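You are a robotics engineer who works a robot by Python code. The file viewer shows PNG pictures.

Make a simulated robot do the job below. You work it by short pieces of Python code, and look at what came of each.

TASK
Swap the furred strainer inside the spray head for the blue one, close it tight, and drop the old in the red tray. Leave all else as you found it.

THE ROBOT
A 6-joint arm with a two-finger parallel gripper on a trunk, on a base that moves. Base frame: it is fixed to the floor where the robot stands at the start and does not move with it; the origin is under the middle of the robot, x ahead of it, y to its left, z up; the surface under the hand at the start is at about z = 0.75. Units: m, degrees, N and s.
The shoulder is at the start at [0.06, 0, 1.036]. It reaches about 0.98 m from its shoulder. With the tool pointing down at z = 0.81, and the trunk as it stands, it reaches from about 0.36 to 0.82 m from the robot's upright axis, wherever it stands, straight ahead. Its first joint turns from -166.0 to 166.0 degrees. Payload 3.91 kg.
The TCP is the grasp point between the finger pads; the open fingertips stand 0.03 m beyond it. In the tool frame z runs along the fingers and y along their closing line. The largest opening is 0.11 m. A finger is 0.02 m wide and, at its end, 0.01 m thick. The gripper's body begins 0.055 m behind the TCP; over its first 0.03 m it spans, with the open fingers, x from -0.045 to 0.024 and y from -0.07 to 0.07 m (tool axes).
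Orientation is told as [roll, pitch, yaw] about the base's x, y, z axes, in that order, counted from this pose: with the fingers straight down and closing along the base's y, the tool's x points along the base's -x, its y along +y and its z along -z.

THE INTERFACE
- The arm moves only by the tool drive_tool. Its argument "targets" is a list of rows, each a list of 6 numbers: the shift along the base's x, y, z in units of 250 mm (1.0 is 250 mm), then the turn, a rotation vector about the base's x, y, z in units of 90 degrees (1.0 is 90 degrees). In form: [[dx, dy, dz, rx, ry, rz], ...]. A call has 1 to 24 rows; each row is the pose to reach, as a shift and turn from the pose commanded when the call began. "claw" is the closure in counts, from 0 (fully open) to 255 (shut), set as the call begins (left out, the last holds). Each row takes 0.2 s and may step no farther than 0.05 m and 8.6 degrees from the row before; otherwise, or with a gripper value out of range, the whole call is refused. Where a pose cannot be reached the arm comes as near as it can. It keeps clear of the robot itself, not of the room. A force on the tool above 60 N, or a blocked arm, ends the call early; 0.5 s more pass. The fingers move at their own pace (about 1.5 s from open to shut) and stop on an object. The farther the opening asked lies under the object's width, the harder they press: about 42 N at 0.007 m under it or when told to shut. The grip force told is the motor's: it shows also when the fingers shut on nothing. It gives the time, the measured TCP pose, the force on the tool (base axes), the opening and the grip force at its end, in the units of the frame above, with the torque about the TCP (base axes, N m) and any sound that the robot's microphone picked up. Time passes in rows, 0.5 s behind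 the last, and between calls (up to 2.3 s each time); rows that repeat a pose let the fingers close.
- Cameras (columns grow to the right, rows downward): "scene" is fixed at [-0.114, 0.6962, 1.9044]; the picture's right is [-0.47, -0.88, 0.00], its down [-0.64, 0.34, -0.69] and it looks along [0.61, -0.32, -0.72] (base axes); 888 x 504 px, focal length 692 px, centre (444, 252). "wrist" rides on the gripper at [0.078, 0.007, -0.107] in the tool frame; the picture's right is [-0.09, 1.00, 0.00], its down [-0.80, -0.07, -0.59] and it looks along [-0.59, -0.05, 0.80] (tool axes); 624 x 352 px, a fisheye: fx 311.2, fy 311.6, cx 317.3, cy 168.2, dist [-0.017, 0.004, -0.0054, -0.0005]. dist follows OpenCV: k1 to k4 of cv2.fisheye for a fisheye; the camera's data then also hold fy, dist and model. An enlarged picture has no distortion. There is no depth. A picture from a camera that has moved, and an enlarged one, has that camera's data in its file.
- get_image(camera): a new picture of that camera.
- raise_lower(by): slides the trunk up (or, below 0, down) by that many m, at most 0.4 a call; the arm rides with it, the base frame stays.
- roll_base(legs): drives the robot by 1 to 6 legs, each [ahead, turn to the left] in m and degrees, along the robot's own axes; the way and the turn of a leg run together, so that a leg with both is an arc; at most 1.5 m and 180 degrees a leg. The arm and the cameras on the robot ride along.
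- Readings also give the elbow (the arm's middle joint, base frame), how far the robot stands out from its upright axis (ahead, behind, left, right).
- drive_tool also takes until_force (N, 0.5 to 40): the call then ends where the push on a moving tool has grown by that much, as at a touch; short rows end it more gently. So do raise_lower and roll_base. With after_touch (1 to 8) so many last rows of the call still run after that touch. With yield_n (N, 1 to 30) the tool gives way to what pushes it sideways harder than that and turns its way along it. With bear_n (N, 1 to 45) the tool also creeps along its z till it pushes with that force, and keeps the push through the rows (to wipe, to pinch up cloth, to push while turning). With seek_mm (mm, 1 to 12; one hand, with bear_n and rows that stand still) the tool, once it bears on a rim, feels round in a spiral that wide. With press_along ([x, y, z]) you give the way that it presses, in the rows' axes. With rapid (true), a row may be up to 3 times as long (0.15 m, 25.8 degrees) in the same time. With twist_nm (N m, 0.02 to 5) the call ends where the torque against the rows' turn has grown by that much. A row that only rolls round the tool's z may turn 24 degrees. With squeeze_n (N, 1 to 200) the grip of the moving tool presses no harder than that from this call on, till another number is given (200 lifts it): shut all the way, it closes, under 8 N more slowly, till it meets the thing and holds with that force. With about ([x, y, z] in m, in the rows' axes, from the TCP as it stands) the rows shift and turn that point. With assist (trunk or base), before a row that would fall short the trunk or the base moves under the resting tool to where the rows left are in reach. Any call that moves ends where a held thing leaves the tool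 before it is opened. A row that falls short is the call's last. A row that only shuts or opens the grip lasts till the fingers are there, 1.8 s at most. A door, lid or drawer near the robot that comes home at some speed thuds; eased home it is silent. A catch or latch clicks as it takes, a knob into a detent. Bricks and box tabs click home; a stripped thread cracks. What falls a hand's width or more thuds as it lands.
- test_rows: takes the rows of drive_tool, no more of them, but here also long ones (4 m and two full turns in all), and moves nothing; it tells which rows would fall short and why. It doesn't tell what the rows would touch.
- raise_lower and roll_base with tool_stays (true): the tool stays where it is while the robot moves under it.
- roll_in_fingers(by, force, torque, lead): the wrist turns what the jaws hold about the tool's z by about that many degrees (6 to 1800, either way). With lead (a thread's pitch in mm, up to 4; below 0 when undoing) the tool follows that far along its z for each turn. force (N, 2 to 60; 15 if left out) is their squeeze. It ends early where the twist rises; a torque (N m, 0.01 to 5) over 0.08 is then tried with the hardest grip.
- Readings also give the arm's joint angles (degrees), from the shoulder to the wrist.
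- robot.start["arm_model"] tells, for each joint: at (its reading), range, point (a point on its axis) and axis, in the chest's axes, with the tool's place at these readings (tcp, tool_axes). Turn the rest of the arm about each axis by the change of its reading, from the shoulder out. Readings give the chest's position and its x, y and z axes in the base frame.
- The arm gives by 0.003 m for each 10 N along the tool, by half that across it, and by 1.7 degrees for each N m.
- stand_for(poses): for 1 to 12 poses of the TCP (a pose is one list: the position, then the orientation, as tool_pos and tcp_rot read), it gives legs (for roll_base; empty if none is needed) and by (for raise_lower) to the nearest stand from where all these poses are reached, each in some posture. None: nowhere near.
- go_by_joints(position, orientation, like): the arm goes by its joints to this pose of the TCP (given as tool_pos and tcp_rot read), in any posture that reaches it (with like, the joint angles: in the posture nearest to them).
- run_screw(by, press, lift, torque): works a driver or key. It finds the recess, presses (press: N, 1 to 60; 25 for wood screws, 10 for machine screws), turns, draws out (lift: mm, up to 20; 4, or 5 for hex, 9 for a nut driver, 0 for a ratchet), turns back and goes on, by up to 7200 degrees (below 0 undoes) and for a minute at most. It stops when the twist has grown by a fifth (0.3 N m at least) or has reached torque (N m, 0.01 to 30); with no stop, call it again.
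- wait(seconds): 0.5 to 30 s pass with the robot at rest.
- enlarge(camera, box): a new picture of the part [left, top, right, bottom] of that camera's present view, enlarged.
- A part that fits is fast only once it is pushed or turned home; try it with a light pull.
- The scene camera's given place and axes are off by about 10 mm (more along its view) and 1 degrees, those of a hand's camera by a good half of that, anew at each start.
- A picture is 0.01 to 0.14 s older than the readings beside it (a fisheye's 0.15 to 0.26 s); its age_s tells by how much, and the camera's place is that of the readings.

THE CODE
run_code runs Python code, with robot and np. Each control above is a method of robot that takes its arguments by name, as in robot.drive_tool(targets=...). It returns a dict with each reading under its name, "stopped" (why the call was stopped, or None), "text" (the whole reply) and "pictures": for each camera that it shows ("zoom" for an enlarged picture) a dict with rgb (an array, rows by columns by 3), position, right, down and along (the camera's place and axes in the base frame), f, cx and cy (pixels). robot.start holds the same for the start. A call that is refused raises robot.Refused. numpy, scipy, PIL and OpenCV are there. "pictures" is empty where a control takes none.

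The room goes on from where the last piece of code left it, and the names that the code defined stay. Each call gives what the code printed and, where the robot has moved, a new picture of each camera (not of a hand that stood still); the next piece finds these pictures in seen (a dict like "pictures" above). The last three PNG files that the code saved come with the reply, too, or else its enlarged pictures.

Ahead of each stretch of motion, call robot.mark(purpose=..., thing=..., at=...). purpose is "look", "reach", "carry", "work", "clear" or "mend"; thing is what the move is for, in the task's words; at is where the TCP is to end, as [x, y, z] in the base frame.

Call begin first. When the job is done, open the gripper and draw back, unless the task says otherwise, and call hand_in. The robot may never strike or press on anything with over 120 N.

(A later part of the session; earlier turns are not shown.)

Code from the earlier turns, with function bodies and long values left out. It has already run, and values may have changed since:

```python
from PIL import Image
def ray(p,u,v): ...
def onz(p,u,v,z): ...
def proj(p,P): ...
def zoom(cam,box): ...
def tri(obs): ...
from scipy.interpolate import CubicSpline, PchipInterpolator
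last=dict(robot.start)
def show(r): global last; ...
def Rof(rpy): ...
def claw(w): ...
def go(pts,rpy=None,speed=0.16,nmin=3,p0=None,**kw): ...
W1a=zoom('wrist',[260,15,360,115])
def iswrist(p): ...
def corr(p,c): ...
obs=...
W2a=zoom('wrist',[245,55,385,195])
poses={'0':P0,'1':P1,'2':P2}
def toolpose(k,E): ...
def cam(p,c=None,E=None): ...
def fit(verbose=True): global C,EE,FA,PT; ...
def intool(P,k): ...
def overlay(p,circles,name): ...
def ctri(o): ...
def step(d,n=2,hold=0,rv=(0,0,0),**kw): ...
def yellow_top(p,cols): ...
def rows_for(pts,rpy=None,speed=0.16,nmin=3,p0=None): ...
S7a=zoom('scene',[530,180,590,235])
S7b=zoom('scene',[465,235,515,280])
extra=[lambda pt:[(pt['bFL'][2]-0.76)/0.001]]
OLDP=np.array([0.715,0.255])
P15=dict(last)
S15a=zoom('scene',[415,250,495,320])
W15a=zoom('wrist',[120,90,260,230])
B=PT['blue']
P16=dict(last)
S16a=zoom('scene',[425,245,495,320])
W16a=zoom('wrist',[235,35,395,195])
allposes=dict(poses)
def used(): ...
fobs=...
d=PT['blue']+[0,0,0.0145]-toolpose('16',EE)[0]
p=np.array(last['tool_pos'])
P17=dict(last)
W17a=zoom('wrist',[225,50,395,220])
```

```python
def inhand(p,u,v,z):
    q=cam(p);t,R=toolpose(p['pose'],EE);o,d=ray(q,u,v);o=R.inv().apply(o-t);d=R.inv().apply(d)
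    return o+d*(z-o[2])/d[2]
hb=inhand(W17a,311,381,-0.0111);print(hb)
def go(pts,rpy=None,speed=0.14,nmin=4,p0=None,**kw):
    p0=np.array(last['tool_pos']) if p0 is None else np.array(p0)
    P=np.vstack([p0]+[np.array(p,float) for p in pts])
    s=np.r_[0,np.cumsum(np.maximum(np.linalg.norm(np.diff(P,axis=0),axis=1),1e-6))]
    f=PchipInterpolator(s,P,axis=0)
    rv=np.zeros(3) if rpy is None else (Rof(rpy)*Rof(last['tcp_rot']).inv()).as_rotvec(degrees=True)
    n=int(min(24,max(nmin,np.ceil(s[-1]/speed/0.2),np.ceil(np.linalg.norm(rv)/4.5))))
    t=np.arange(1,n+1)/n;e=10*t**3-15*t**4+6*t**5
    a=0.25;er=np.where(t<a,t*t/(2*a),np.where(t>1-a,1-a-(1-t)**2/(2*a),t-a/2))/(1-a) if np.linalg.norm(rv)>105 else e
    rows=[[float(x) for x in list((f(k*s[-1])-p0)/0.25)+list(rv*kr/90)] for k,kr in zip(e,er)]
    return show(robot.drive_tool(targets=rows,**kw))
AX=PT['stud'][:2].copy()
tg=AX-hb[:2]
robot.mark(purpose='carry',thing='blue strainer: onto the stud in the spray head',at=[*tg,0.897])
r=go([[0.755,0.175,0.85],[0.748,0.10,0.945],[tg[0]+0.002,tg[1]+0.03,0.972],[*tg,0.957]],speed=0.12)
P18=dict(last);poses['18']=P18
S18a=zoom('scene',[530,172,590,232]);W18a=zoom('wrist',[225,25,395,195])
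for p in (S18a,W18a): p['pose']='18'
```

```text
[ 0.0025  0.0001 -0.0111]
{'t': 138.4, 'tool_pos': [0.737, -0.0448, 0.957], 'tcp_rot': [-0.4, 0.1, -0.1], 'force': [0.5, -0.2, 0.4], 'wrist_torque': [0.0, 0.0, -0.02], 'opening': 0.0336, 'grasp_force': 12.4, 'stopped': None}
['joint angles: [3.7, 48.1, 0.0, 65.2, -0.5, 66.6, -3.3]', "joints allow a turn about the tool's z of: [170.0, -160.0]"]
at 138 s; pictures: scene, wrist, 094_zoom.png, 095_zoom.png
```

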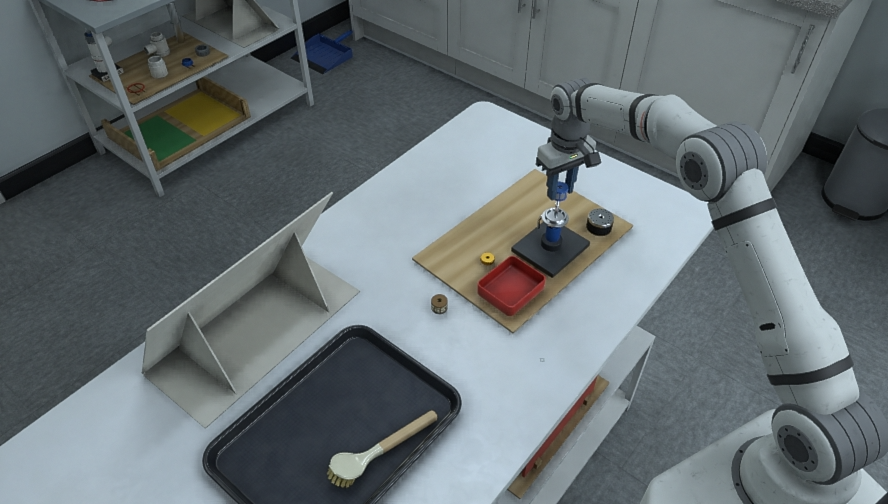

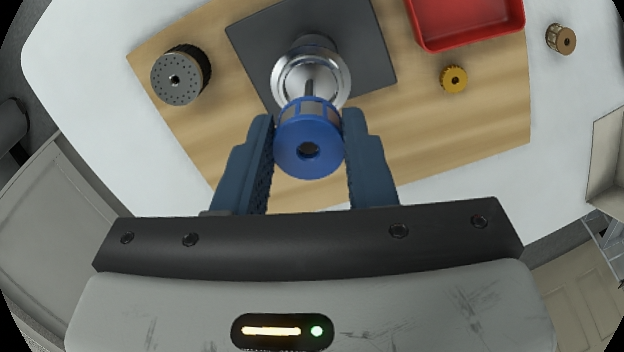

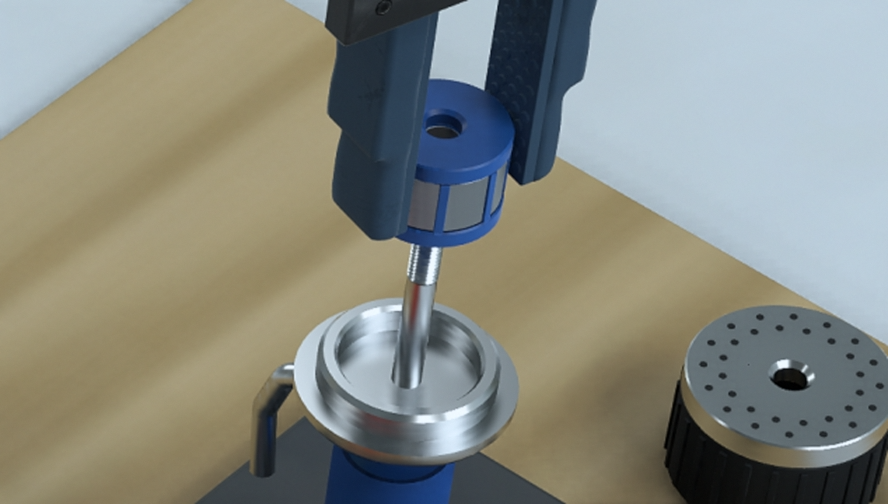

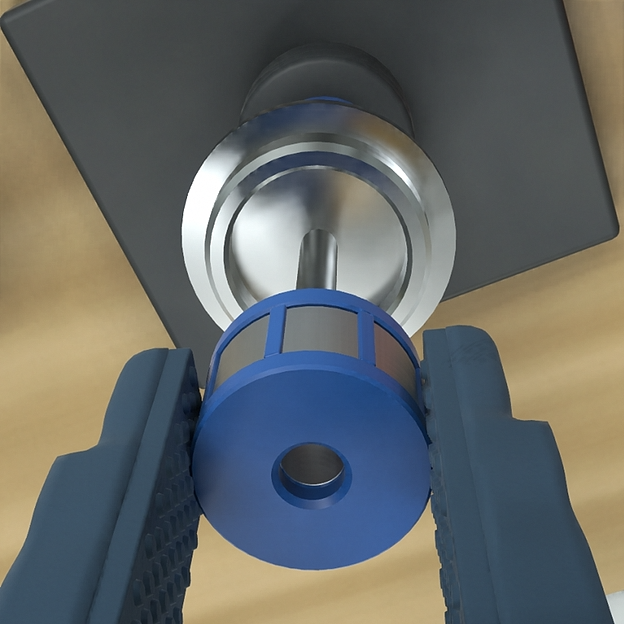

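```python
for k in list(poses):
    if k not in used() and k!='18': allposes[k]=poses.pop(k)
obs['blue18']=[(W18a,311.5,476.5),(S18a,445,124.5)]
obs['floor']=[(W18a,319,247),(S18a,406.5,378.5)]
fobs+=[(S18a,P18,-1,-1,521,185),(S18a,P18,-1,1,406,232)]
extra.append(lambda pt:(pt['floor'][:2]-pt['stud'][:2])/0.0002)
fit()
t,R=toolpose('18',EE)
print('bottom hole - stud',PT['blue18']+[0,0,-0.025]-PT['stud'],intool(PT['blue18'],'18'))
b=PT['blue18']
cs=[(b,0.0175,(255,0,0)),(b+[0,0,-0.025],0.0175,(255,255,0)),([*AX,0.866],0.0235,(255,0,255)),([*AX,0.859],0.029,(0,255,0))]
overlay(S18a,cs,'a.png');overlay(W18a,cs,'b.png')
```

```text
cost 61.74761269037426 271 maxres 2.678280423719343 C [-0.0018  0.0004  0.0146  0.0046  0.0068  0.0111  0.0011  0.0039  0.004
  0.0018  0.0013 -0.0026] FA [0.0097 0.0299 0.0007]
0 [ 0.0001 -0.0001 -0.0001 -0.0003 -0.0002 -0.0003] [0.4164 0.1052 1.0213]
1 [ 0.0001 -0.0004 -0.0002 -0.0006  0.0011  0.0009] [ 0.7424 -0.0455  1.008 ]
2 [ 0.0006  0.0006 -0.0002  0.0001 -0.0001  0.    ] [ 0.7384 -0.0446  0.9284]
3 [-0.0008  0.0006 -0.0004 -0.0001  0.0001  0.0001] [ 0.7386 -0.0449  0.9318]
5 [-0.0006 -0.0004 -0.0005 -0.0003  0.      0.0003] [0.7729 0.1014 0.8016]
7 [ 0.001   0.0004  0.001   0.0005 -0.0005 -0.0002] [ 0.7392 -0.0454  0.9449]
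8 [-0.0002 -0.0013  0.0002 -0.      0.0001 -0.    ] [ 0.7405 -0.0465  0.8972]
12 [-0.001  -0.0002 -0.0004  0.0002  0.     -0.0001] [ 0.7379 -0.0435  0.935 ]
16 [ 0.0008  0.0007  0.0004  0.0003 -0.0003 -0.    ] [0.7623 0.1847 0.8256]
18 [ 0.      0.0001  0.0003  0.0003 -0.0001  0.0001] [ 0.737  -0.0447  0.9573]
stud [ 0.7391 -0.0455  0.9135] [0.0003 0.0002 0.0006]
nut [ 0.739  -0.0454  0.9111] [0.0003 0.0003 0.0007]
blue [0.7587 0.1807 0.7856] [0.0005 0.0004 0.0007]
bFL [0.8686 0.2435 0.7594] [0.0009 0.0008 0.0008]
bNR [ 0.7091 -0.2623  0.7594] [0.0008 0.0011 0.0009]
pNR [ 0.7029 -0.1288  0.7735] [0.0006 0.0006 0.0012]
pFL [0.7762 0.0386 0.7735] [0.0007 0.0005 0.0012]
mark [0.5003 0.1407 0.7528] [0.001  0.0009 0.0018]
bNLb [0.5818 0.1574 0.7535] [0.0012 0.0009 0.0019]
pNLb [0.6637 0.0019 0.7595] [0.0012 0.001  0.0012]
nut3 [ 0.7392 -0.0455  0.9123] [0.0006 0.0003 0.0009]
caphole [ 0.7388 -0.0455  0.8957] [0.0005 0.0003 0.0009]
old [ 0.7387 -0.0452  0.8862] [0.0006 0.0004 0.0009]
blue18 [ 0.7394 -0.0448  0.9467] [0.0007 0.0005 0.001 ]
floor [ 0.7391 -0.0455  0.8597] [0.0004 0.0003 0.0008]
bottom hole - stud [0.0004 0.0007 0.0082] [ 0.0024  0.     -0.0107]
at 138 s; pictures: a.png, b.png
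```

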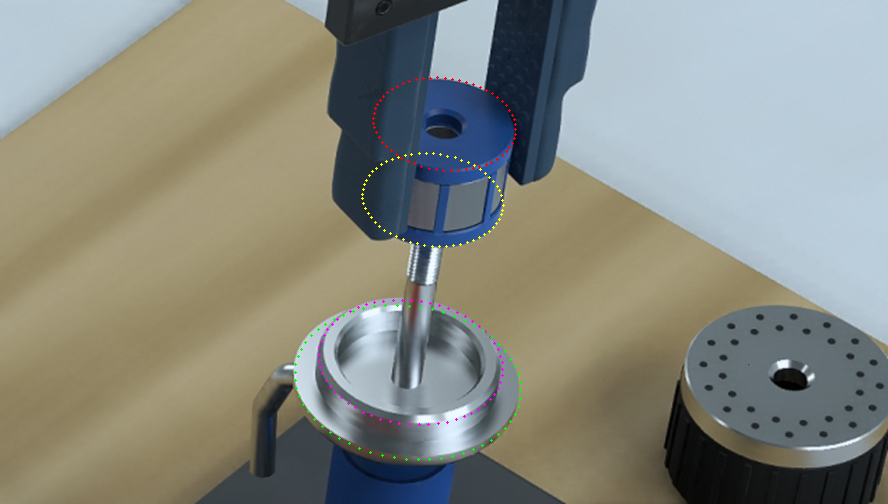

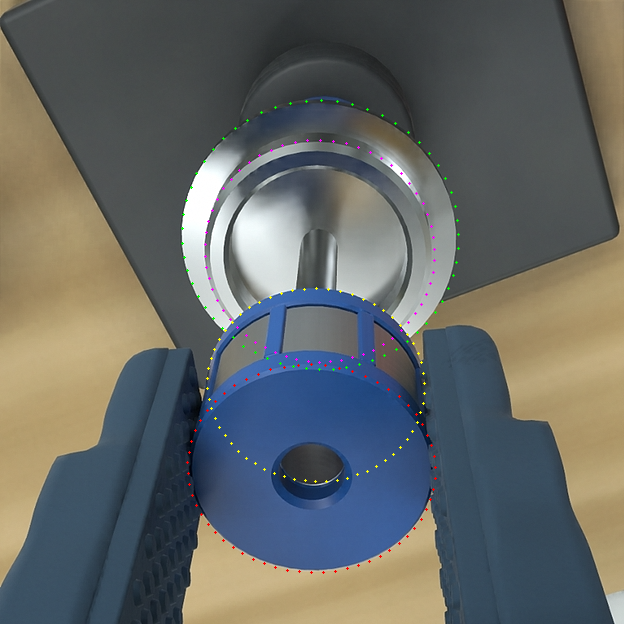

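```python
def down(dxy,zs,**kw):
    rows=[[float(dxy[0]/.25),float(dxy[1]/.25),float(-z/.25),0,0,0] for z in zs]
    return show(robot.drive_tool(targets=rows,**kw))
robot.mark(purpose='carry',thing='blue strainer: onto the stud in the spray head',at=[0.7366,-0.0455,0.896])
zs=[0.003,0.006,0.009,0.012]+list(np.linspace(0.016,0.056,10))+[0.059,0.061,0.063,0.065]
r=down([-0.0005,-0.0007],zs,until_force=6)
P19=dict(last);poses['19']=P19
S19a=zoom('scene',[530,180,590,235]);W19a=zoom('wrist',[225,50,395,220])
for p in (S19a,W19a): p['pose']='19'
```

```text
{'t': 142.7, 'tool_pos': [0.7351, -0.0445, 0.8969], 'tcp_rot': [-0.4, 0.1, -0.1], 'force': [0.8, -1.3, 1.3], 'wrist_torque': [0.02, -0.01, -0.03], 'opening': 0.0333, 'grasp_force': 12.1, 'stopped': "stopped in row 18: the force on the tool changed by as much as was asked; the commanded pose now lies on the row's line, as far along as the tool got"}
['joint angles: [3.7, 51.7, 0.0, 68.1, -0.4, 60.1, -3.3]', "joints allow a turn about the tool's z of: [170.0, -160.0]", "stopped in row 18: the force on the tool changed by as much as was asked; the commanded pose now lies on the row's line, as far along as the tool got"]
at 143 s; pictures: scene, wrist, 098_zoom.png, 099_zoom.png
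```

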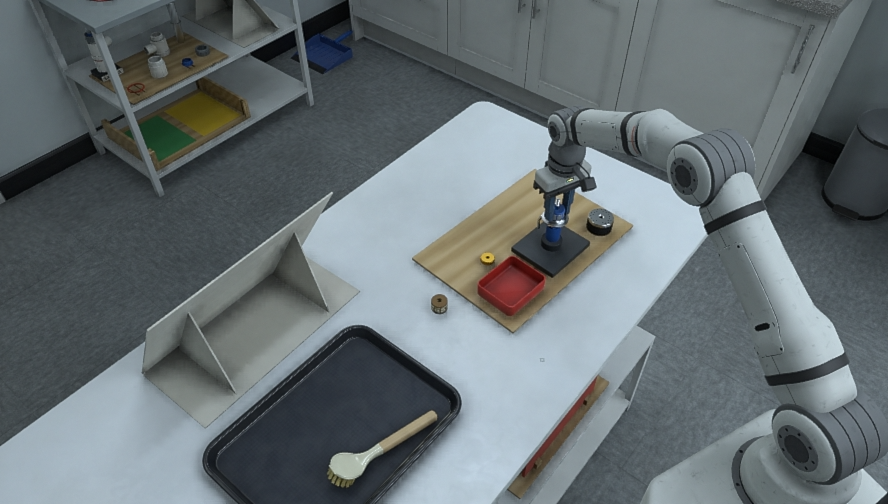

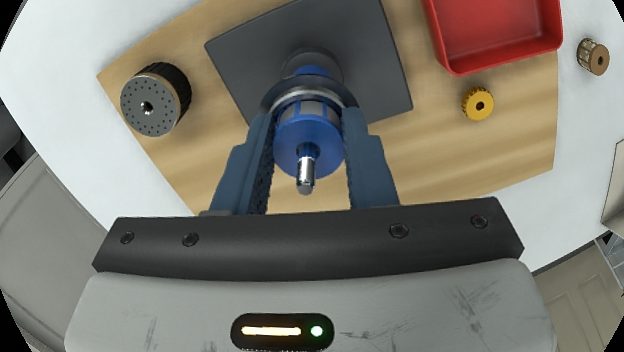

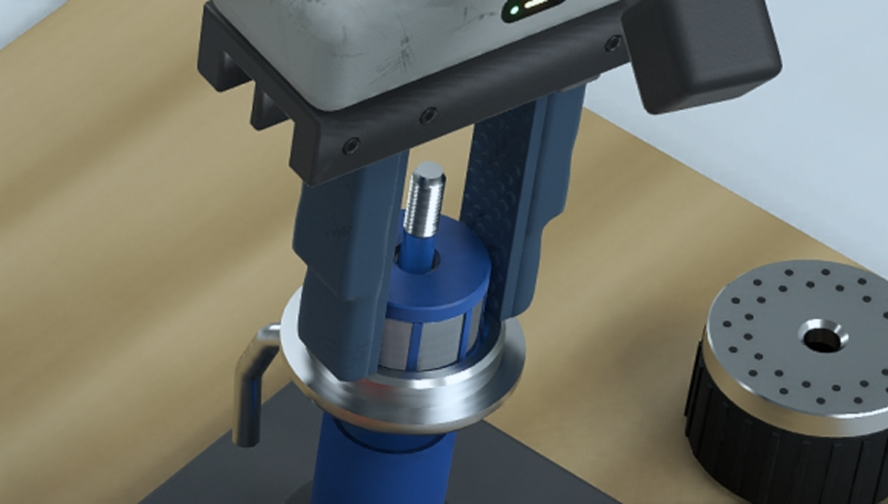

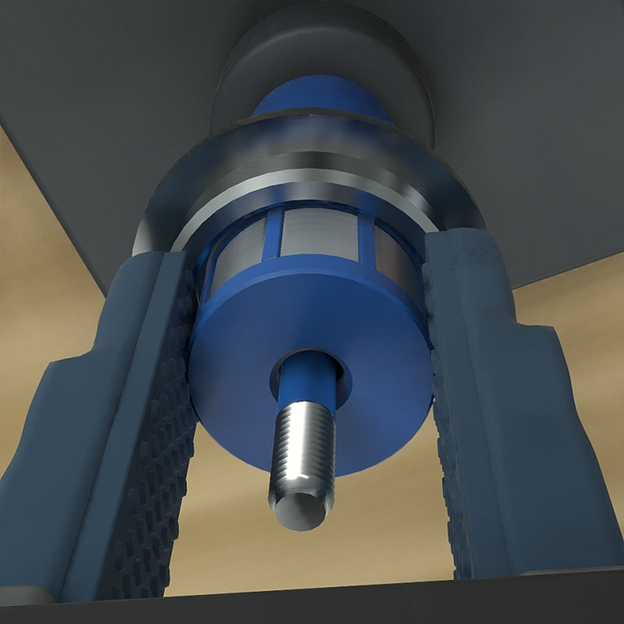

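```python
W19b=zoom('wrist',[105,50,205,150]);W19b['pose']='19'
cp=onz(cam(S19a),823,335,0.796);print(cp)
robot.mark(purpose='clear',thing='blue strainer',at=[0.736,-0.045,0.95])
r=show(robot.drive_tool(targets=[[0,0,z/.25,0,0,0] for z in (0,0.001,0.006,0.02,0.038,0.054)],claw=claw(0.075)))
robot.mark(purpose='reach',thing='perforated cap',at=[cp[0],cp[1],0.798])
r=go([[0.737,-0.075,0.964],[0.739,-0.15,0.94],[cp[0],cp[1]+0.002,0.88],[cp[0],cp[1],0.835]],rpy=[0,0,0],speed=0.12)
P20=dict(last);poses['20']=P20
S20b=zoom('scene',[535,190,580,235])
S20a=zoom('scene',[570,185,635,245]);W20a=zoom('wrist',[225,25,395,195])
for p in (S20a,W20a): p['pose']='20'
```

```text
[ 0.7414 -0.1842  0.796 ]
{'t': 145.0, 'tool_pos': [0.7359, -0.0453, 0.9512], 'tcp_rot': [-0.4, 0.1, -0.1], 'force': [-0.2, 0.0, 0.7], 'wrist_torque': [0.0, -0.02, 0.0], 'opening': 0.075, 'grasp_force': 0.1, 'stopped': None}
['joint angles: [3.7, 48.4, 0.0, 65.8, -0.4, 65.8, -3.3]', "joints allow a turn about the tool's z of: [170.0, -160.0]"]
{'t': 147.3, 'tool_pos': [0.7422, -0.1843, 0.8329], 'tcp_rot': [0.0, -0.2, -0.2], 'force': [-0.1, 0.3, 0.3], 'wrist_torque': [-0.03, -0.01, 0.01], 'opening': 0.075, 'grasp_force': 0.2, 'stopped': None}
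['joint angles: [15.1, 61.2, 0.0, 59.6, 0.2, 59.0, -15.1]', "joints allow a turn about the tool's z of: [180.0, -150.0]"]
at 147 s; pictures: scene, wrist, 104_zoom.png, 105_zoom.png, 106_zoom.png
```

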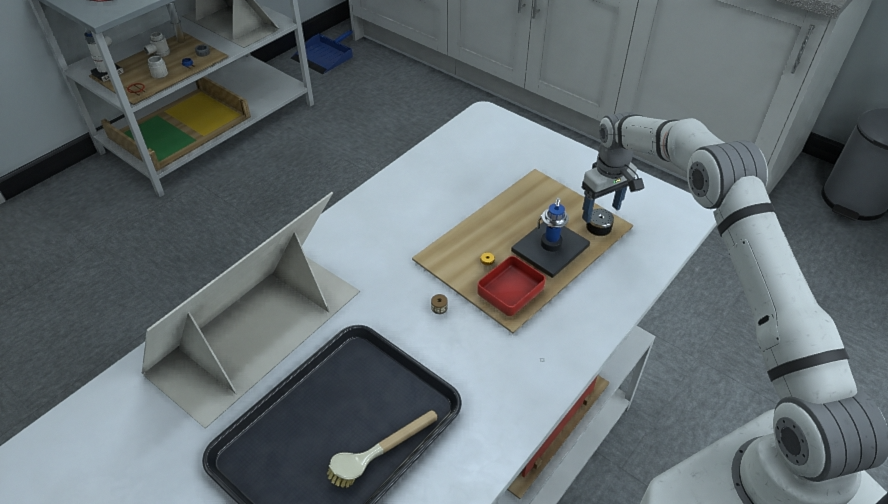

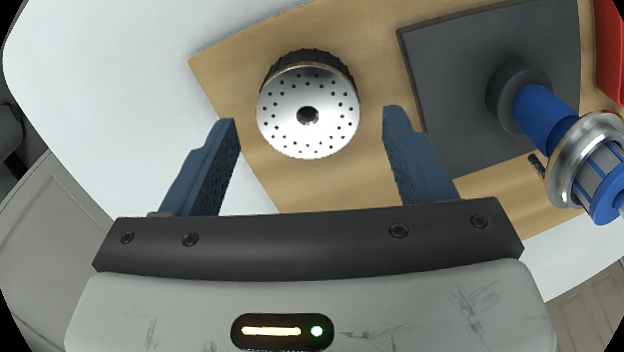

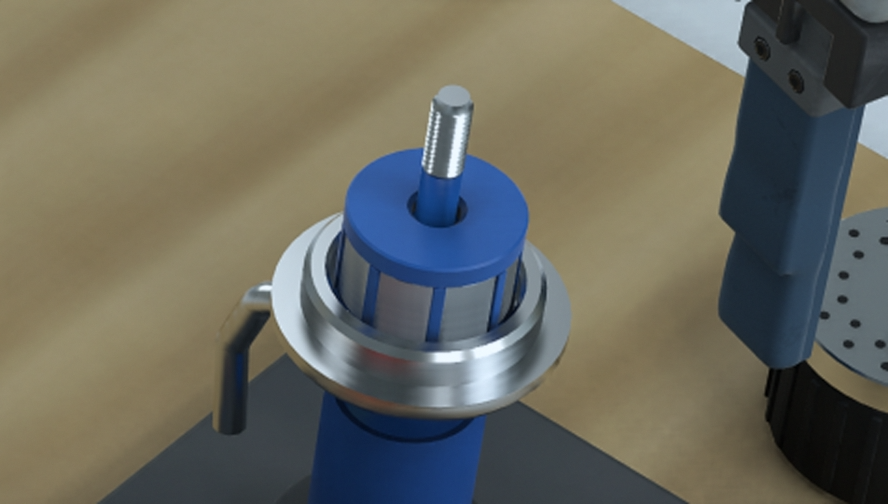

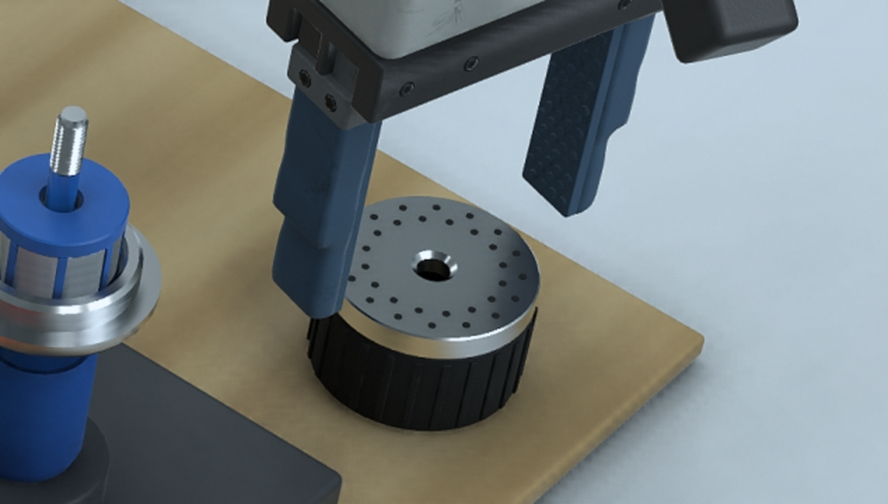

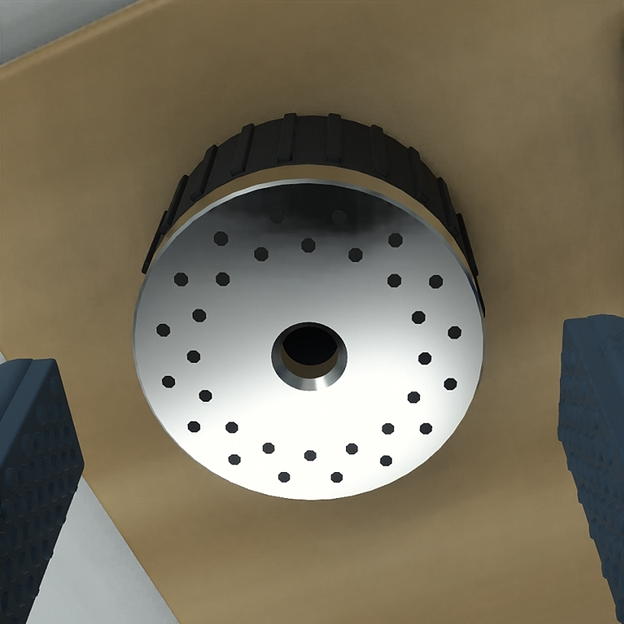

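```python
allposes['19']=poses.pop('19')
obs['cap20']=[(W20a,309.5,356),(S20a,434.5,265)]
fobs+=[(S20a,P20,-1,-1,566,217),(S20a,P20,1,-1,522,176),(S20a,P20,-1,1,341,310)]
fit()
d=PT['cap20']+[0,0,0.002]-toolpose('20',EE)[0];print(d)
assert np.linalg.norm(d[:2])<0.004
p=np.array(last['tool_pos'])
r=go([p+d*[0.7,0.7,1]],speed=0.04)
r=step([0,0,0],n=1,claw=255,squeeze_n=20)
P21=dict(last);poses['21']=P21
W21a=zoom('wrist',[225,50,395,220]);W21a['pose']='21'
assert last['grasp_force']>10 and 0.052<last['opening']<0.064
robot.mark(purpose='carry',thing='perforated cap: back onto the spray head',at=[*AX,0.897])
r=go([[0.741,-0.182,0.87],[0.740,-0.15,0.94],[0.739,-0.085,0.972],[*AX,0.962]],speed=0.10)
P22=dict(last);poses['22']=P22
S22a=zoom('scene',[530,167,595,232]);W22a=zoom('wrist',[225,25,395,195])
for p in (S22a,W22a): p['pose']='22'
```

```text
cost 64.51997250633711 287 maxres 2.6292901665071895 C [-0.0042 -0.0016  0.0131  0.0032  0.0083  0.0115  0.0011  0.004   0.0042
  0.0028  0.0008 -0.0025] FA [0.0097 0.0299 0.0008]
0 [ 0.0002 -0.     -0.     -0.0003 -0.0001 -0.0003] [0.4165 0.1053 1.0214]
1 [ 0.     -0.0005 -0.0001 -0.0005  0.0011  0.0007] [ 0.7423 -0.0456  1.0081]
2 [ 0.0005  0.0005 -0.0002  0.0001 -0.0001  0.    ] [ 0.7383 -0.0447  0.9284]
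3 [-0.0009  0.0005 -0.0004 -0.0001  0.0001  0.0001] [ 0.7385 -0.045   0.9318]
5 [-0.0007 -0.0004 -0.0005 -0.0003  0.      0.0004] [0.7728 0.1014 0.8016]
7 [ 0.0009  0.0004  0.001   0.0005 -0.0005 -0.0002] [ 0.7391 -0.0454  0.9449]
8 [-0.0003 -0.0014  0.0001 -0.      0.0001 -0.0001] [ 0.7404 -0.0466  0.8971]
12 [-0.0011 -0.0003 -0.0005  0.0002  0.0001 -0.0001] [ 0.7378 -0.0436  0.9349]
16 [ 0.0008  0.0008  0.0003  0.0003 -0.0003 -0.0001] [0.7623 0.1848 0.8255]
18 [-0.      0.      0.0003  0.0003 -0.0001  0.0001] [ 0.737  -0.0448  0.9573]
20 [ 0.0007  0.0004  0.0002  0.0001 -0.0002 -0.0001] [ 0.7429 -0.1839  0.8331]
stud [ 0.7389 -0.0456  0.9135] [0.0003 0.0002 0.0006]
nut [ 0.7389 -0.0455  0.9111] [0.0003 0.0003 0.0007]
blue [0.7587 0.1808 0.7855] [0.0005 0.0004 0.0007]
bFL [0.8686 0.2436 0.7593] [0.0009 0.0008 0.0008]
bNR [ 0.7087 -0.2627  0.7592] [0.0007 0.001  0.0009]
pNR [ 0.7026 -0.129   0.7732] [0.0006 0.0006 0.0012]
pFL [0.7761 0.0385 0.7733] [0.0007 0.0005 0.0012]
mark [0.5002 0.1407 0.7523] [0.001  0.0009 0.0018]
bNLb [0.5818 0.1574 0.753 ] [0.0011 0.0009 0.0018]
pNLb [0.6634 0.0019 0.7594] [0.0012 0.001  0.0012]
nut3 [ 0.7391 -0.0456  0.9124] [0.0006 0.0003 0.0009]
caphole [ 0.7387 -0.0456  0.8957] [0.0005 0.0003 0.0009]
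old [ 0.7386 -0.0453  0.8862] [0.0006 0.0004 0.0009]
blue18 [ 0.7393 -0.0448  0.9468] [0.0007 0.0005 0.001 ]
floor [ 0.739  -0.0456  0.8597] [0.0003 0.0003 0.0008]
cap20 [ 0.74   -0.1842  0.7963] [0.0007 0.0006 0.0011]
[-0.0029 -0.0002 -0.0348]
{'t': 148.6, 'tool_pos': [0.7401, -0.1843, 0.7996], 'tcp_rot': [0.0, -0.2, -0.2], 'force': [0.4, -0.7, 0.1], 'wrist_torque': [-0.02, -0.04, 0.0], 'opening': 0.075, 'grasp_force': 0.1, 'stopped': None}
['joint angles: [15.2, 63.6, 0.0, 60.4, 0.2, 55.8, -15.1]', "joints allow a turn about the tool's z of: [180.0, -150.0]"]
{'t': 150.4, 'tool_pos': [0.7402, -0.184, 0.7995], 'tcp_rot': [-0.1, -0.1, 0.2], 'force': [0.1, 0.8, 1.1], 'wrist_torque': [-0.03, -0.03, -0.02], 'opening': 0.057, 'grasp_force': 20.0, 'stopped': None}
['mean force: [0.13, -0.17, 0.11]', 'joint angles: [15.1, 63.6, 0.0, 60.4, 0.0, 55.8, -15.4]', "joints allow a turn about the tool's z of: [180.0, -150.0]"]
{'t': 153.6, 'tool_pos': [0.7379, -0.0458, 0.9606], 'tcp_rot': [0.0, -0.1, 0.2], 'force': [0.1, -0.1, -0.2], 'wrist_torque': [0.01, -0.03, 0.01], 'opening': 0.057, 'grasp_force': 20.6, 'stopped': None}
['joint angles: [3.8, 48.0, 0.0, 64.9, 0.0, 66.9, -4.0]', "joints allow a turn about the tool's z of: [170.0, -160.0]"]
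at 154 s; pictures: scene, wrist, 110_zoom.png, 112_zoom.png, 113_zoom.png
```

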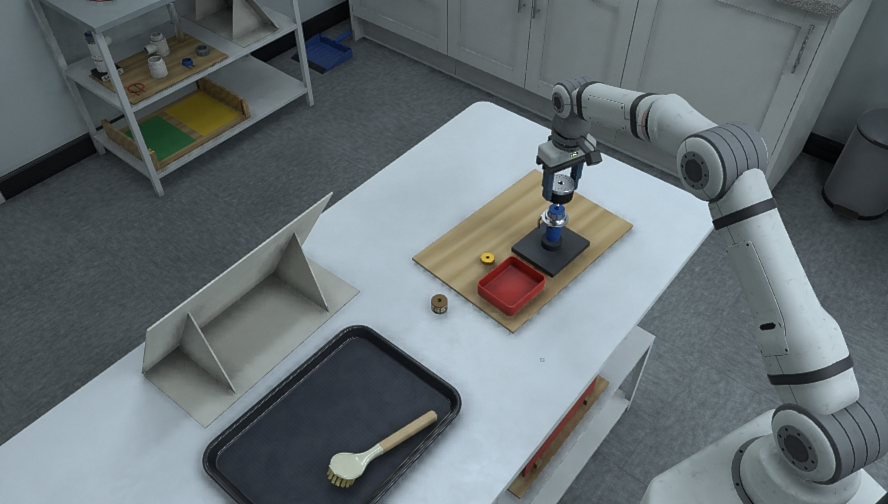

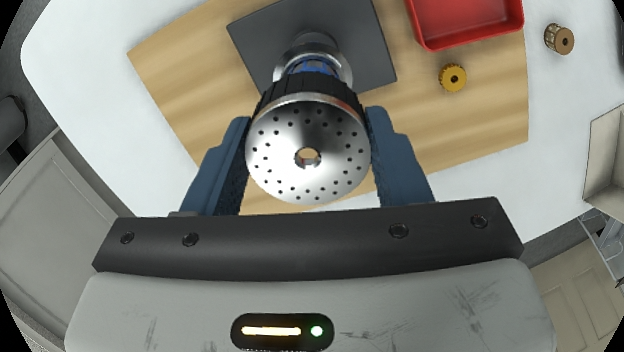

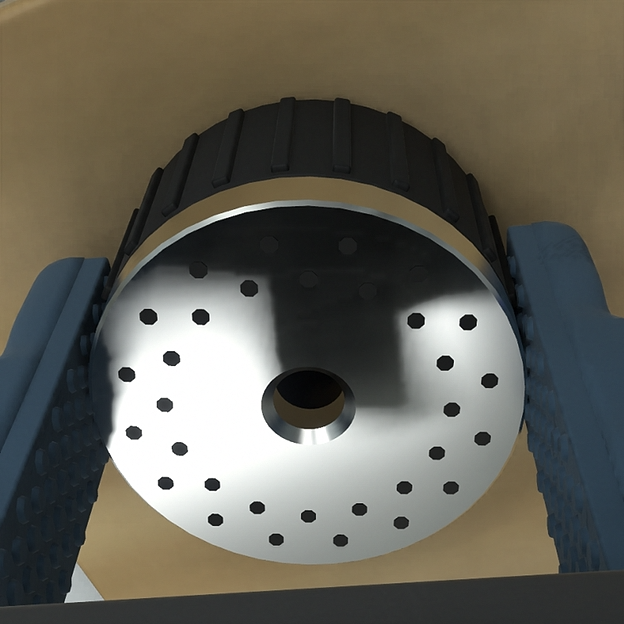

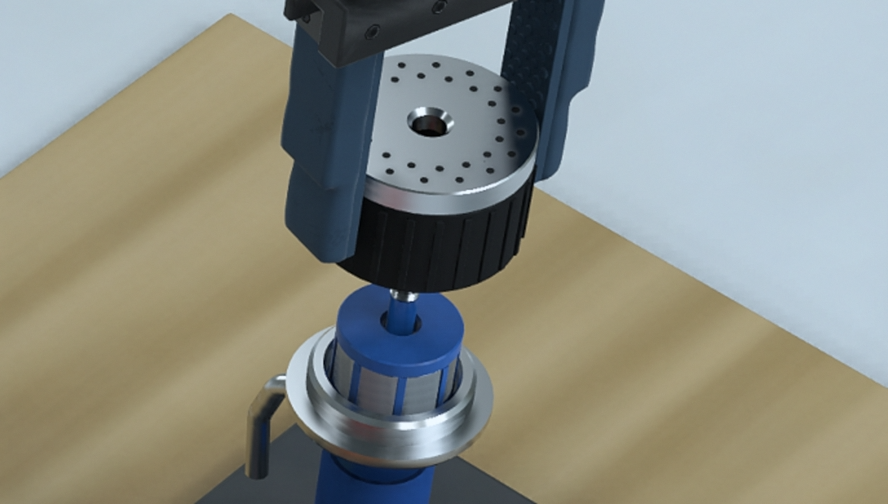

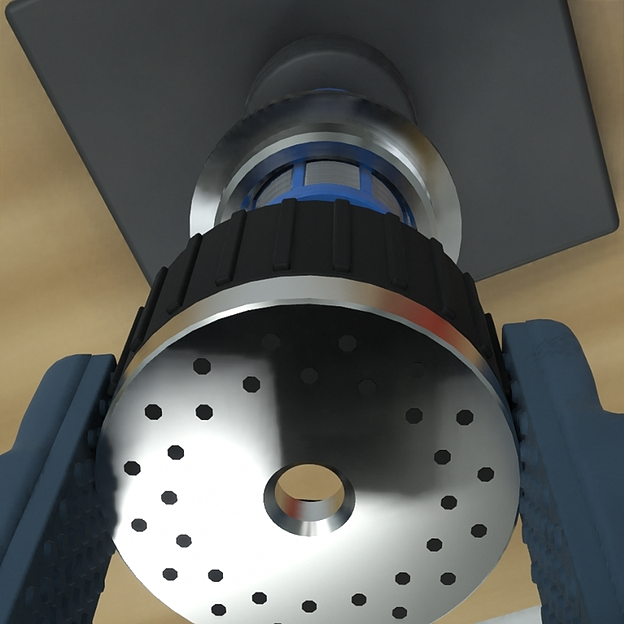

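```python
allposes['21']=poses.pop('21')
obs['cap22']=[(W22a,309.5,500),(S22a,430.5,121)]
fobs+=[(S22a,P22,-1,1,355,255)]
fit()
d=PT['stud']-PT['cap22'];print(d,intool(PT['cap22'],'22'))
AX=PT['stud'][:2].copy()
overlay(W22a,[([*AX,0.866],0.0235,(255,0,255)),([*AX,0.859],0.029,(0,255,0))],'b.png')
print(onz(cam(S22a),430.5,121,PT['cap22'][2]),onz(cam(S7a),420,227,0.8957),onz(cam(S7a),430.5,168.5,0.9135))
```

```text
cost 64.60020843473673 299 maxres 2.6366643728588315 C [-0.0042 -0.0015  0.0132  0.0033  0.0083  0.0115  0.0011  0.004   0.0042
  0.0028  0.0008 -0.0025] FA [0.0097 0.0299 0.0008]
0 [ 0.0002  0.     -0.     -0.0003 -0.0001 -0.0003] [0.4165 0.1053 1.0214]
1 [ 0.     -0.0005 -0.0001 -0.0005  0.0011  0.0007] [ 0.7423 -0.0456  1.0081]
2 [ 0.0005  0.0005 -0.0002  0.0001 -0.0001  0.    ] [ 0.7383 -0.0447  0.9284]
3 [-0.0009  0.0005 -0.0004 -0.0001  0.0001  0.0001] [ 0.7385 -0.045   0.9318]
5 [-0.0007 -0.0004 -0.0005 -0.0003  0.      0.0004] [0.7728 0.1014 0.8016]
7 [ 0.0008  0.0003  0.001   0.0005 -0.0005 -0.0002] [ 0.739  -0.0455  0.9449]
8 [-0.0003 -0.0014  0.0001 -0.      0.0001 -0.0001] [ 0.7404 -0.0466  0.8971]
12 [-0.0011 -0.0003 -0.0005  0.0002  0.0001 -0.0001] [ 0.7378 -0.0436  0.9349]
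16 [ 0.0008  0.0008  0.0003  0.0003 -0.0003 -0.0001] [0.7623 0.1848 0.8255]
18 [-0.      0.      0.0003  0.0003 -0.0001  0.0001] [ 0.737  -0.0448  0.9573]
20 [ 0.0007  0.0004  0.0002  0.0001 -0.0002 -0.0001] [ 0.7429 -0.1839  0.8331]
22 [ 0.0002  0.      0.0001  0.     -0.     -0.    ] [ 0.7381 -0.0458  0.9607]
stud [ 0.7389 -0.0456  0.9135] [0.0003 0.0002 0.0006]
nut [ 0.7389 -0.0455  0.9111] [0.0003 0.0002 0.0007]
blue [0.7587 0.1808 0.7855] [0.0005 0.0004 0.0007]
bFL [0.8686 0.2435 0.7593] [0.0009 0.0008 0.0008]
bNR [ 0.7086 -0.2627  0.7592] [0.0007 0.001  0.0009]
pNR [ 0.7025 -0.129   0.7732] [0.0005 0.0006 0.0012]
pFL [0.7761 0.0385 0.7733] [0.0007 0.0005 0.0012]
mark [0.5002 0.1407 0.7523] [0.001  0.0009 0.0018]
bNLb [0.5818 0.1574 0.753 ] [0.0011 0.0009 0.0018]
pNLb [0.6634 0.0019 0.7594] [0.0012 0.001  0.0012]
nut3 [ 0.7391 -0.0456  0.9124] [0.0006 0.0003 0.0009]
caphole [ 0.7387 -0.0456  0.8957] [0.0005 0.0003 0.0009]
old [ 0.7386 -0.0453  0.8862] [0.0006 0.0004 0.0009]
blue18 [ 0.7393 -0.0448  0.9468] [0.0007 0.0005 0.001 ]
floor [ 0.7389 -0.0456  0.8597] [0.0003 0.0003 0.0008]
cap20 [ 0.74   -0.1842  0.7963] [0.0007 0.0006 0.0011]
cap22 [ 0.74   -0.0457  0.957 ] [0.0009 0.0006 0.0012]
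[-0.001   0.0002 -0.0435] [ 0.0019  0.     -0.0037]
[ 0.74   -0.0458  0.957 ] [ 0.7392 -0.0454  0.8957] [ 0.7395 -0.046   0.9135]
at 154 s; pictures: b.png
```

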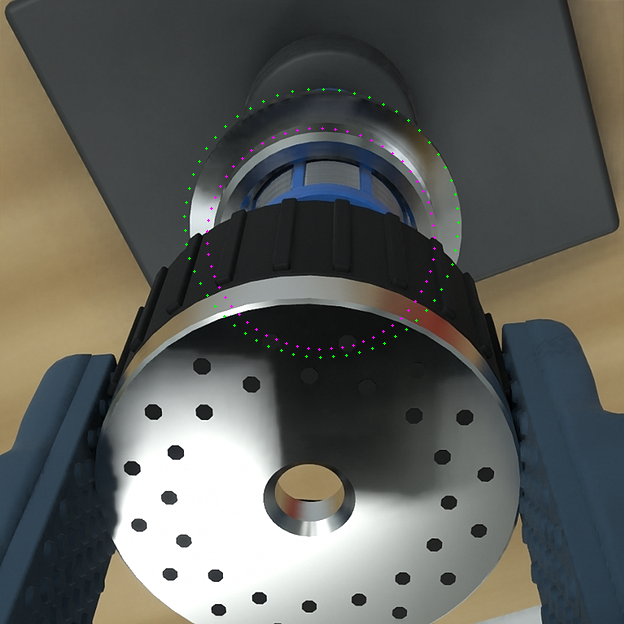

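```python
robot.mark(purpose='carry',thing='perforated cap: back onto the spray head',at=[0.7374,-0.0457,0.899])
zs=list(np.linspace(0.004,0.056,13))+[0.059,0.061,0.063,0.065,0.0665]
r=down([-0.0007,0.0001],zs,until_force=7)
P23=dict(last)
S23a=zoom('scene',[530,180,590,235]);W23a=zoom('wrist',[225,50,395,220])
```

```text
{'t': 157.4, 'tool_pos': [0.7377, -0.0455, 0.8994], 'tcp_rot': [-0.1, -0.1, 0.2], 'force': [-1.5, 0.0, 6.0], 'wrist_torque': [-0.07, 0.12, 0.0], 'opening': 0.057, 'grasp_force': 20.5, 'stopped': None}
['joint angles: [3.8, 52.0, 0.0, 67.4, -0.1, 60.4, -4.0]', "joints allow a turn about the tool's z of: [170.0, -160.0]"]
at 157 s; pictures: scene, wrist, 116_zoom.png, 117_zoom.png
```

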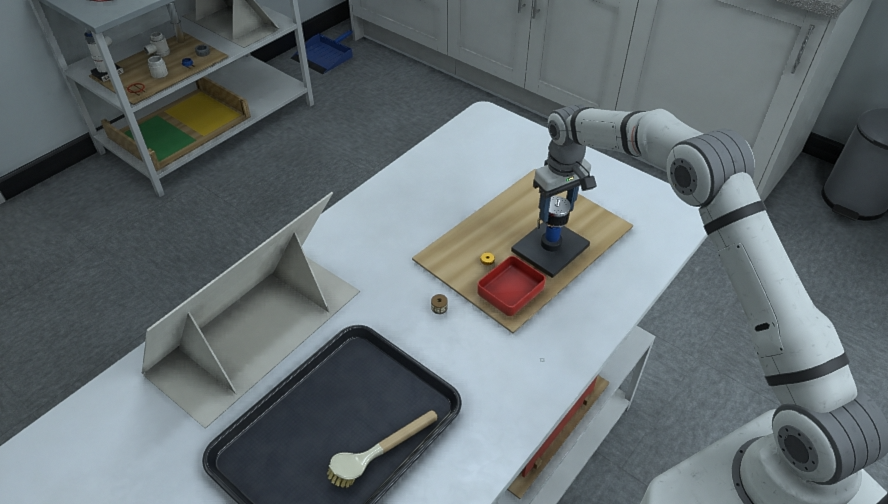

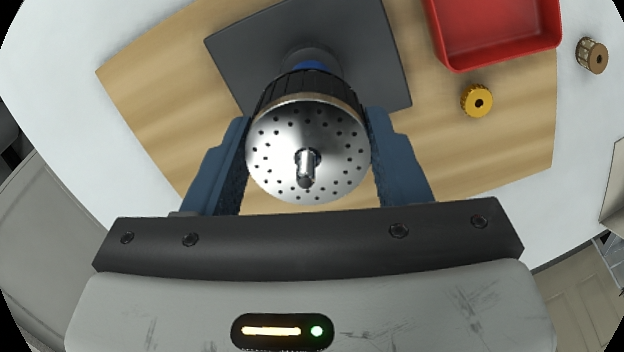

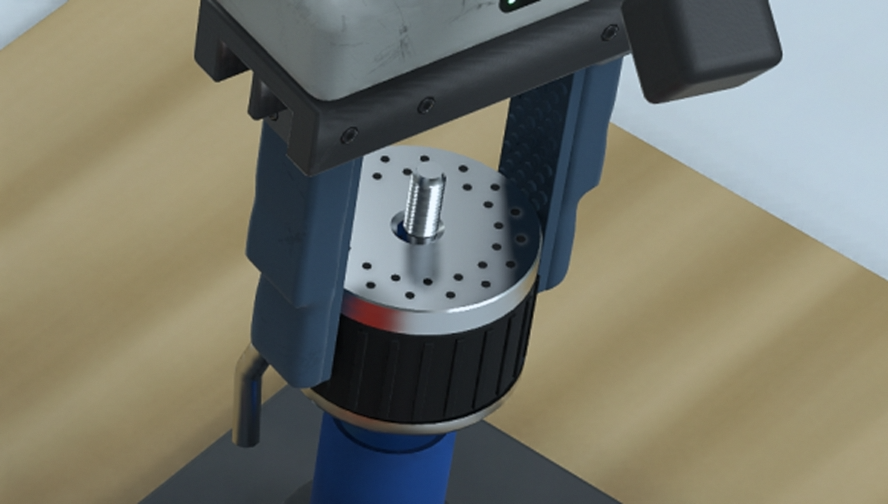

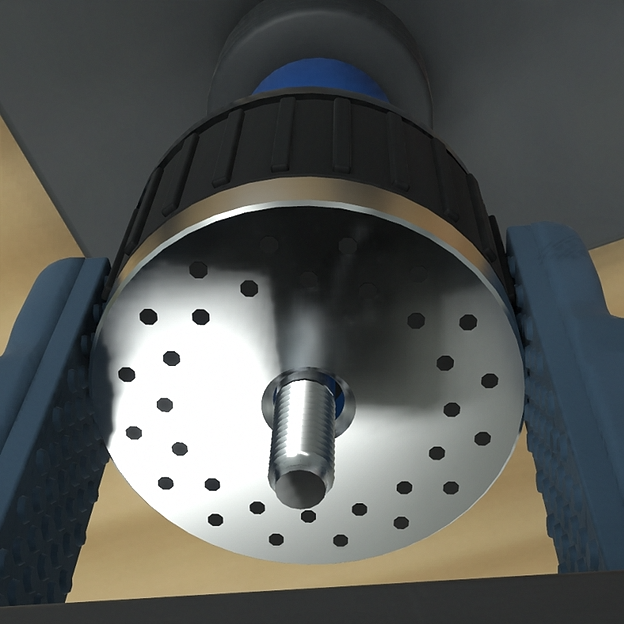

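```python
npz=onz(cam(S7b),417.5,250,0.775);print(npz)
robot.mark(purpose='clear',thing='perforated cap',at=[0.738,-0.045,0.952])
r=show(robot.drive_tool(targets=[[0,0,z/.25,0,0,0] for z in (0.002,0.003,0.008,0.022,0.040,0.057)],claw=claw(0.072)))
robot.mark(purpose='reach',thing='brass nut',at=[npz[0],npz[1],0.793])
r=go([[0.742,-0.02,0.964],[0.764,0.065,0.935],[npz[0],npz[1]-0.002,0.87],[npz[0],npz[1],0.815]],rpy=[0,0,0],speed=0.12,claw=claw(0.044))
P24=dict(last);poses['24']=P24
S24a=zoom('scene',[462,222,522,277]);W24a=zoom('wrist',[235,35,395,195])
for p in (S24a,W24a): p['pose']='24'
```

```text
[0.7744 0.1015 0.775 ]
{'t': 159.0, 'tool_pos': [0.7366, -0.0449, 0.9524], 'tcp_rot': [-0.1, -0.1, 0.2], 'force': [-0.1, 0.8, -0.2], 'wrist_torque': [-0.01, 0.0, 0.02], 'opening': 0.0719, 'grasp_force': 0.0, 'stopped': None}
['joint angles: [3.8, 48.4, 0.0, 65.8, -0.1, 65.5, -4.0]', "joints allow a turn about the tool's z of: [170.0, -160.0]"]
{'t': 161.6, 'tool_pos': [0.7755, 0.1003, 0.8158], 'tcp_rot': [0.3, -0.1, 0.0], 'force': [0.7, 0.6, 0.1], 'wrist_torque': [0.0, -0.01, -0.01], 'opening': 0.044, 'grasp_force': 0.1, 'stopped': None}
['joint angles: [-7.9, 65.5, 0.0, 53.7, 0.4, 60.6, 7.7]', "joints allow a turn about the tool's z of: [160.0, -180.0]"]
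at 162 s; pictures: scene, wrist, 121_zoom.png, 122_zoom.png
```

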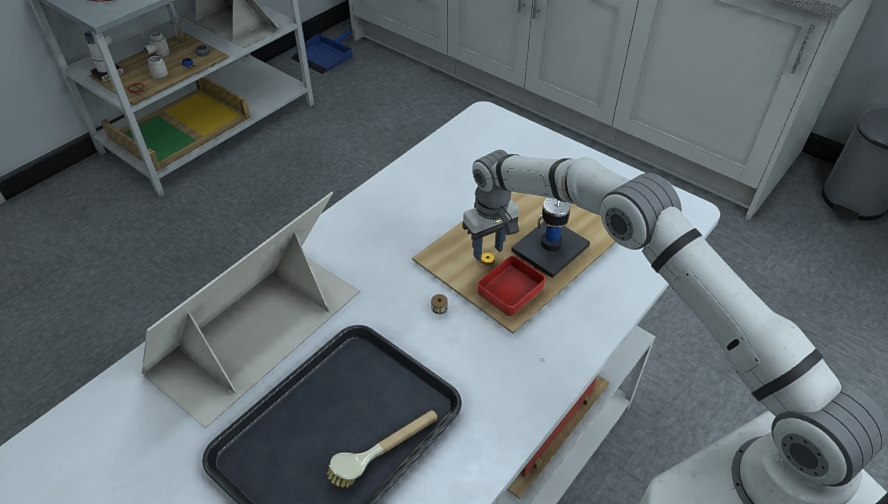

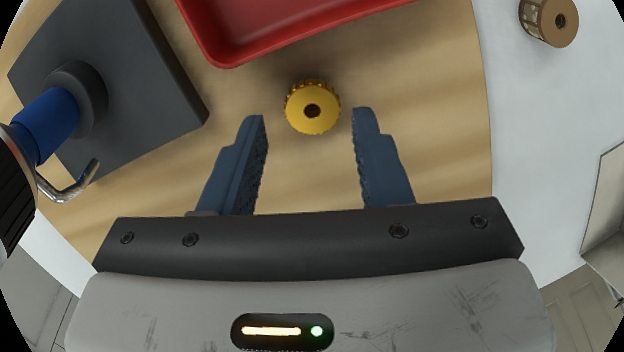

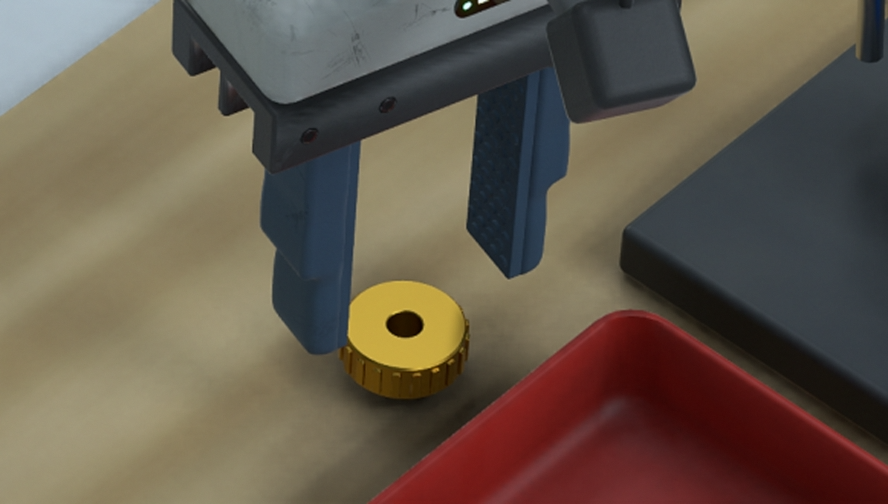

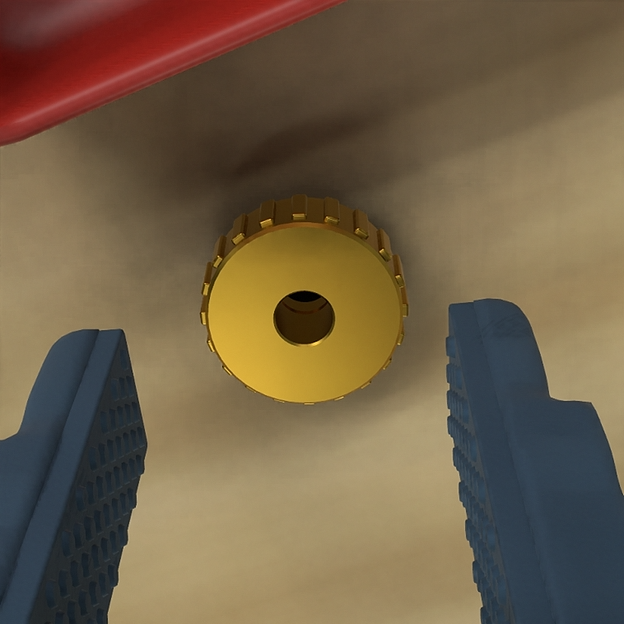

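```python
obs['nut24']=[(W24a,304.5,318),(S24a,405,324)]
fobs+=[(S24a,P24,-1,-1,507,279),(S24a,P24,1,-1,466,230),(S24a,P24,-1,1,346,345)]
import io,contextlib
def qfit():
    with contextlib.redirect_stdout(io.StringIO()) as f: fit()
    print(f.getvalue()[:60])
qfit()
print(PT['nut24'],toolpose('24',EE)[0])
d=PT['nut24']+[0,0,0.018]-toolpose('24',EE)[0];print(d)
assert np.linalg.norm(d[:2])<0.004
p=np.array(last['tool_pos'])
r=go([p+d*[0.8,0.7,1]],speed=0.03,rpy=[0.1,0,0])
P25=dict(last);poses['25']=P25
W25a=zoom('wrist',[245,55,385,195]);W25a['pose']='25'
```

```text
cost 66.81664082860856 315 maxres 2.639201311583804 C [-0.00
[0.7707 0.103  0.7785] [0.7759 0.1004 0.816 ]
[-0.0051  0.0026 -0.0195]
Traceback (most recent call last):
  File "code35", line 10, in <module>
    assert np.linalg.norm(d[:2])<0.004
           ^^^^^^^^^^^^^^^^^^^^^^^^^^^
AssertionError
at 162 s; pictures: none, as the robot has not moved
```

```python
for p,u,v in obs['nut24']: print(proj(cam(p),PT['nut24'])-[u,v])
t,R=toolpose('24',EE)
for p,P,sx,sy,u,v in fobs[-3:]: print(proj(cam(p),t+R.apply([sx*FA[0],sy*(P['opening']/2+FA[2]),-FA[1]]))-[u,v])
for z in (0.775,0.7785): print(onz(cam(W24a),304.5,318,z),onz(cam(S24a),405,324,z))
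def width(p,a,b,z): return np.linalg.norm(onz(cam(p),*a,z)-onz(cam(p),*b,z))
print('ref',width(W1a,(205,408),(439,408),0.9111),width(W2a,(150,385),(406,385),0.9111))
for z in (0.775,0.7785): print(z,width(W24a,(208,315),(403,315),z))
def crop(p,box,s,name):
    im=Image.fromarray(p['rgb']).crop(box);im.resize((im.width*s,im.height*s),Image.LANCZOS).save(name)
crop(W24a,(190,180,420,410),4,'a.png');crop(W1a,(190,260,460,530),4,'b.png')
```

```text
[0.7247 1.0463]
[1.7324 1.2162]
[-0.2631 -0.045 ]
[-1.388  -1.2775]
[-0.6355 -0.0254]
[0.7722 0.1028 0.775 ] [0.774  0.1013 0.775 ]
[0.7705 0.103  0.7785] [0.7713 0.1032 0.7785]
ref 0.029589964376526768 0.02944709891966846
0.775 0.029269400204538484
0.7785 0.028596143670360705
at 162 s; pictures: a.png, b.png
```

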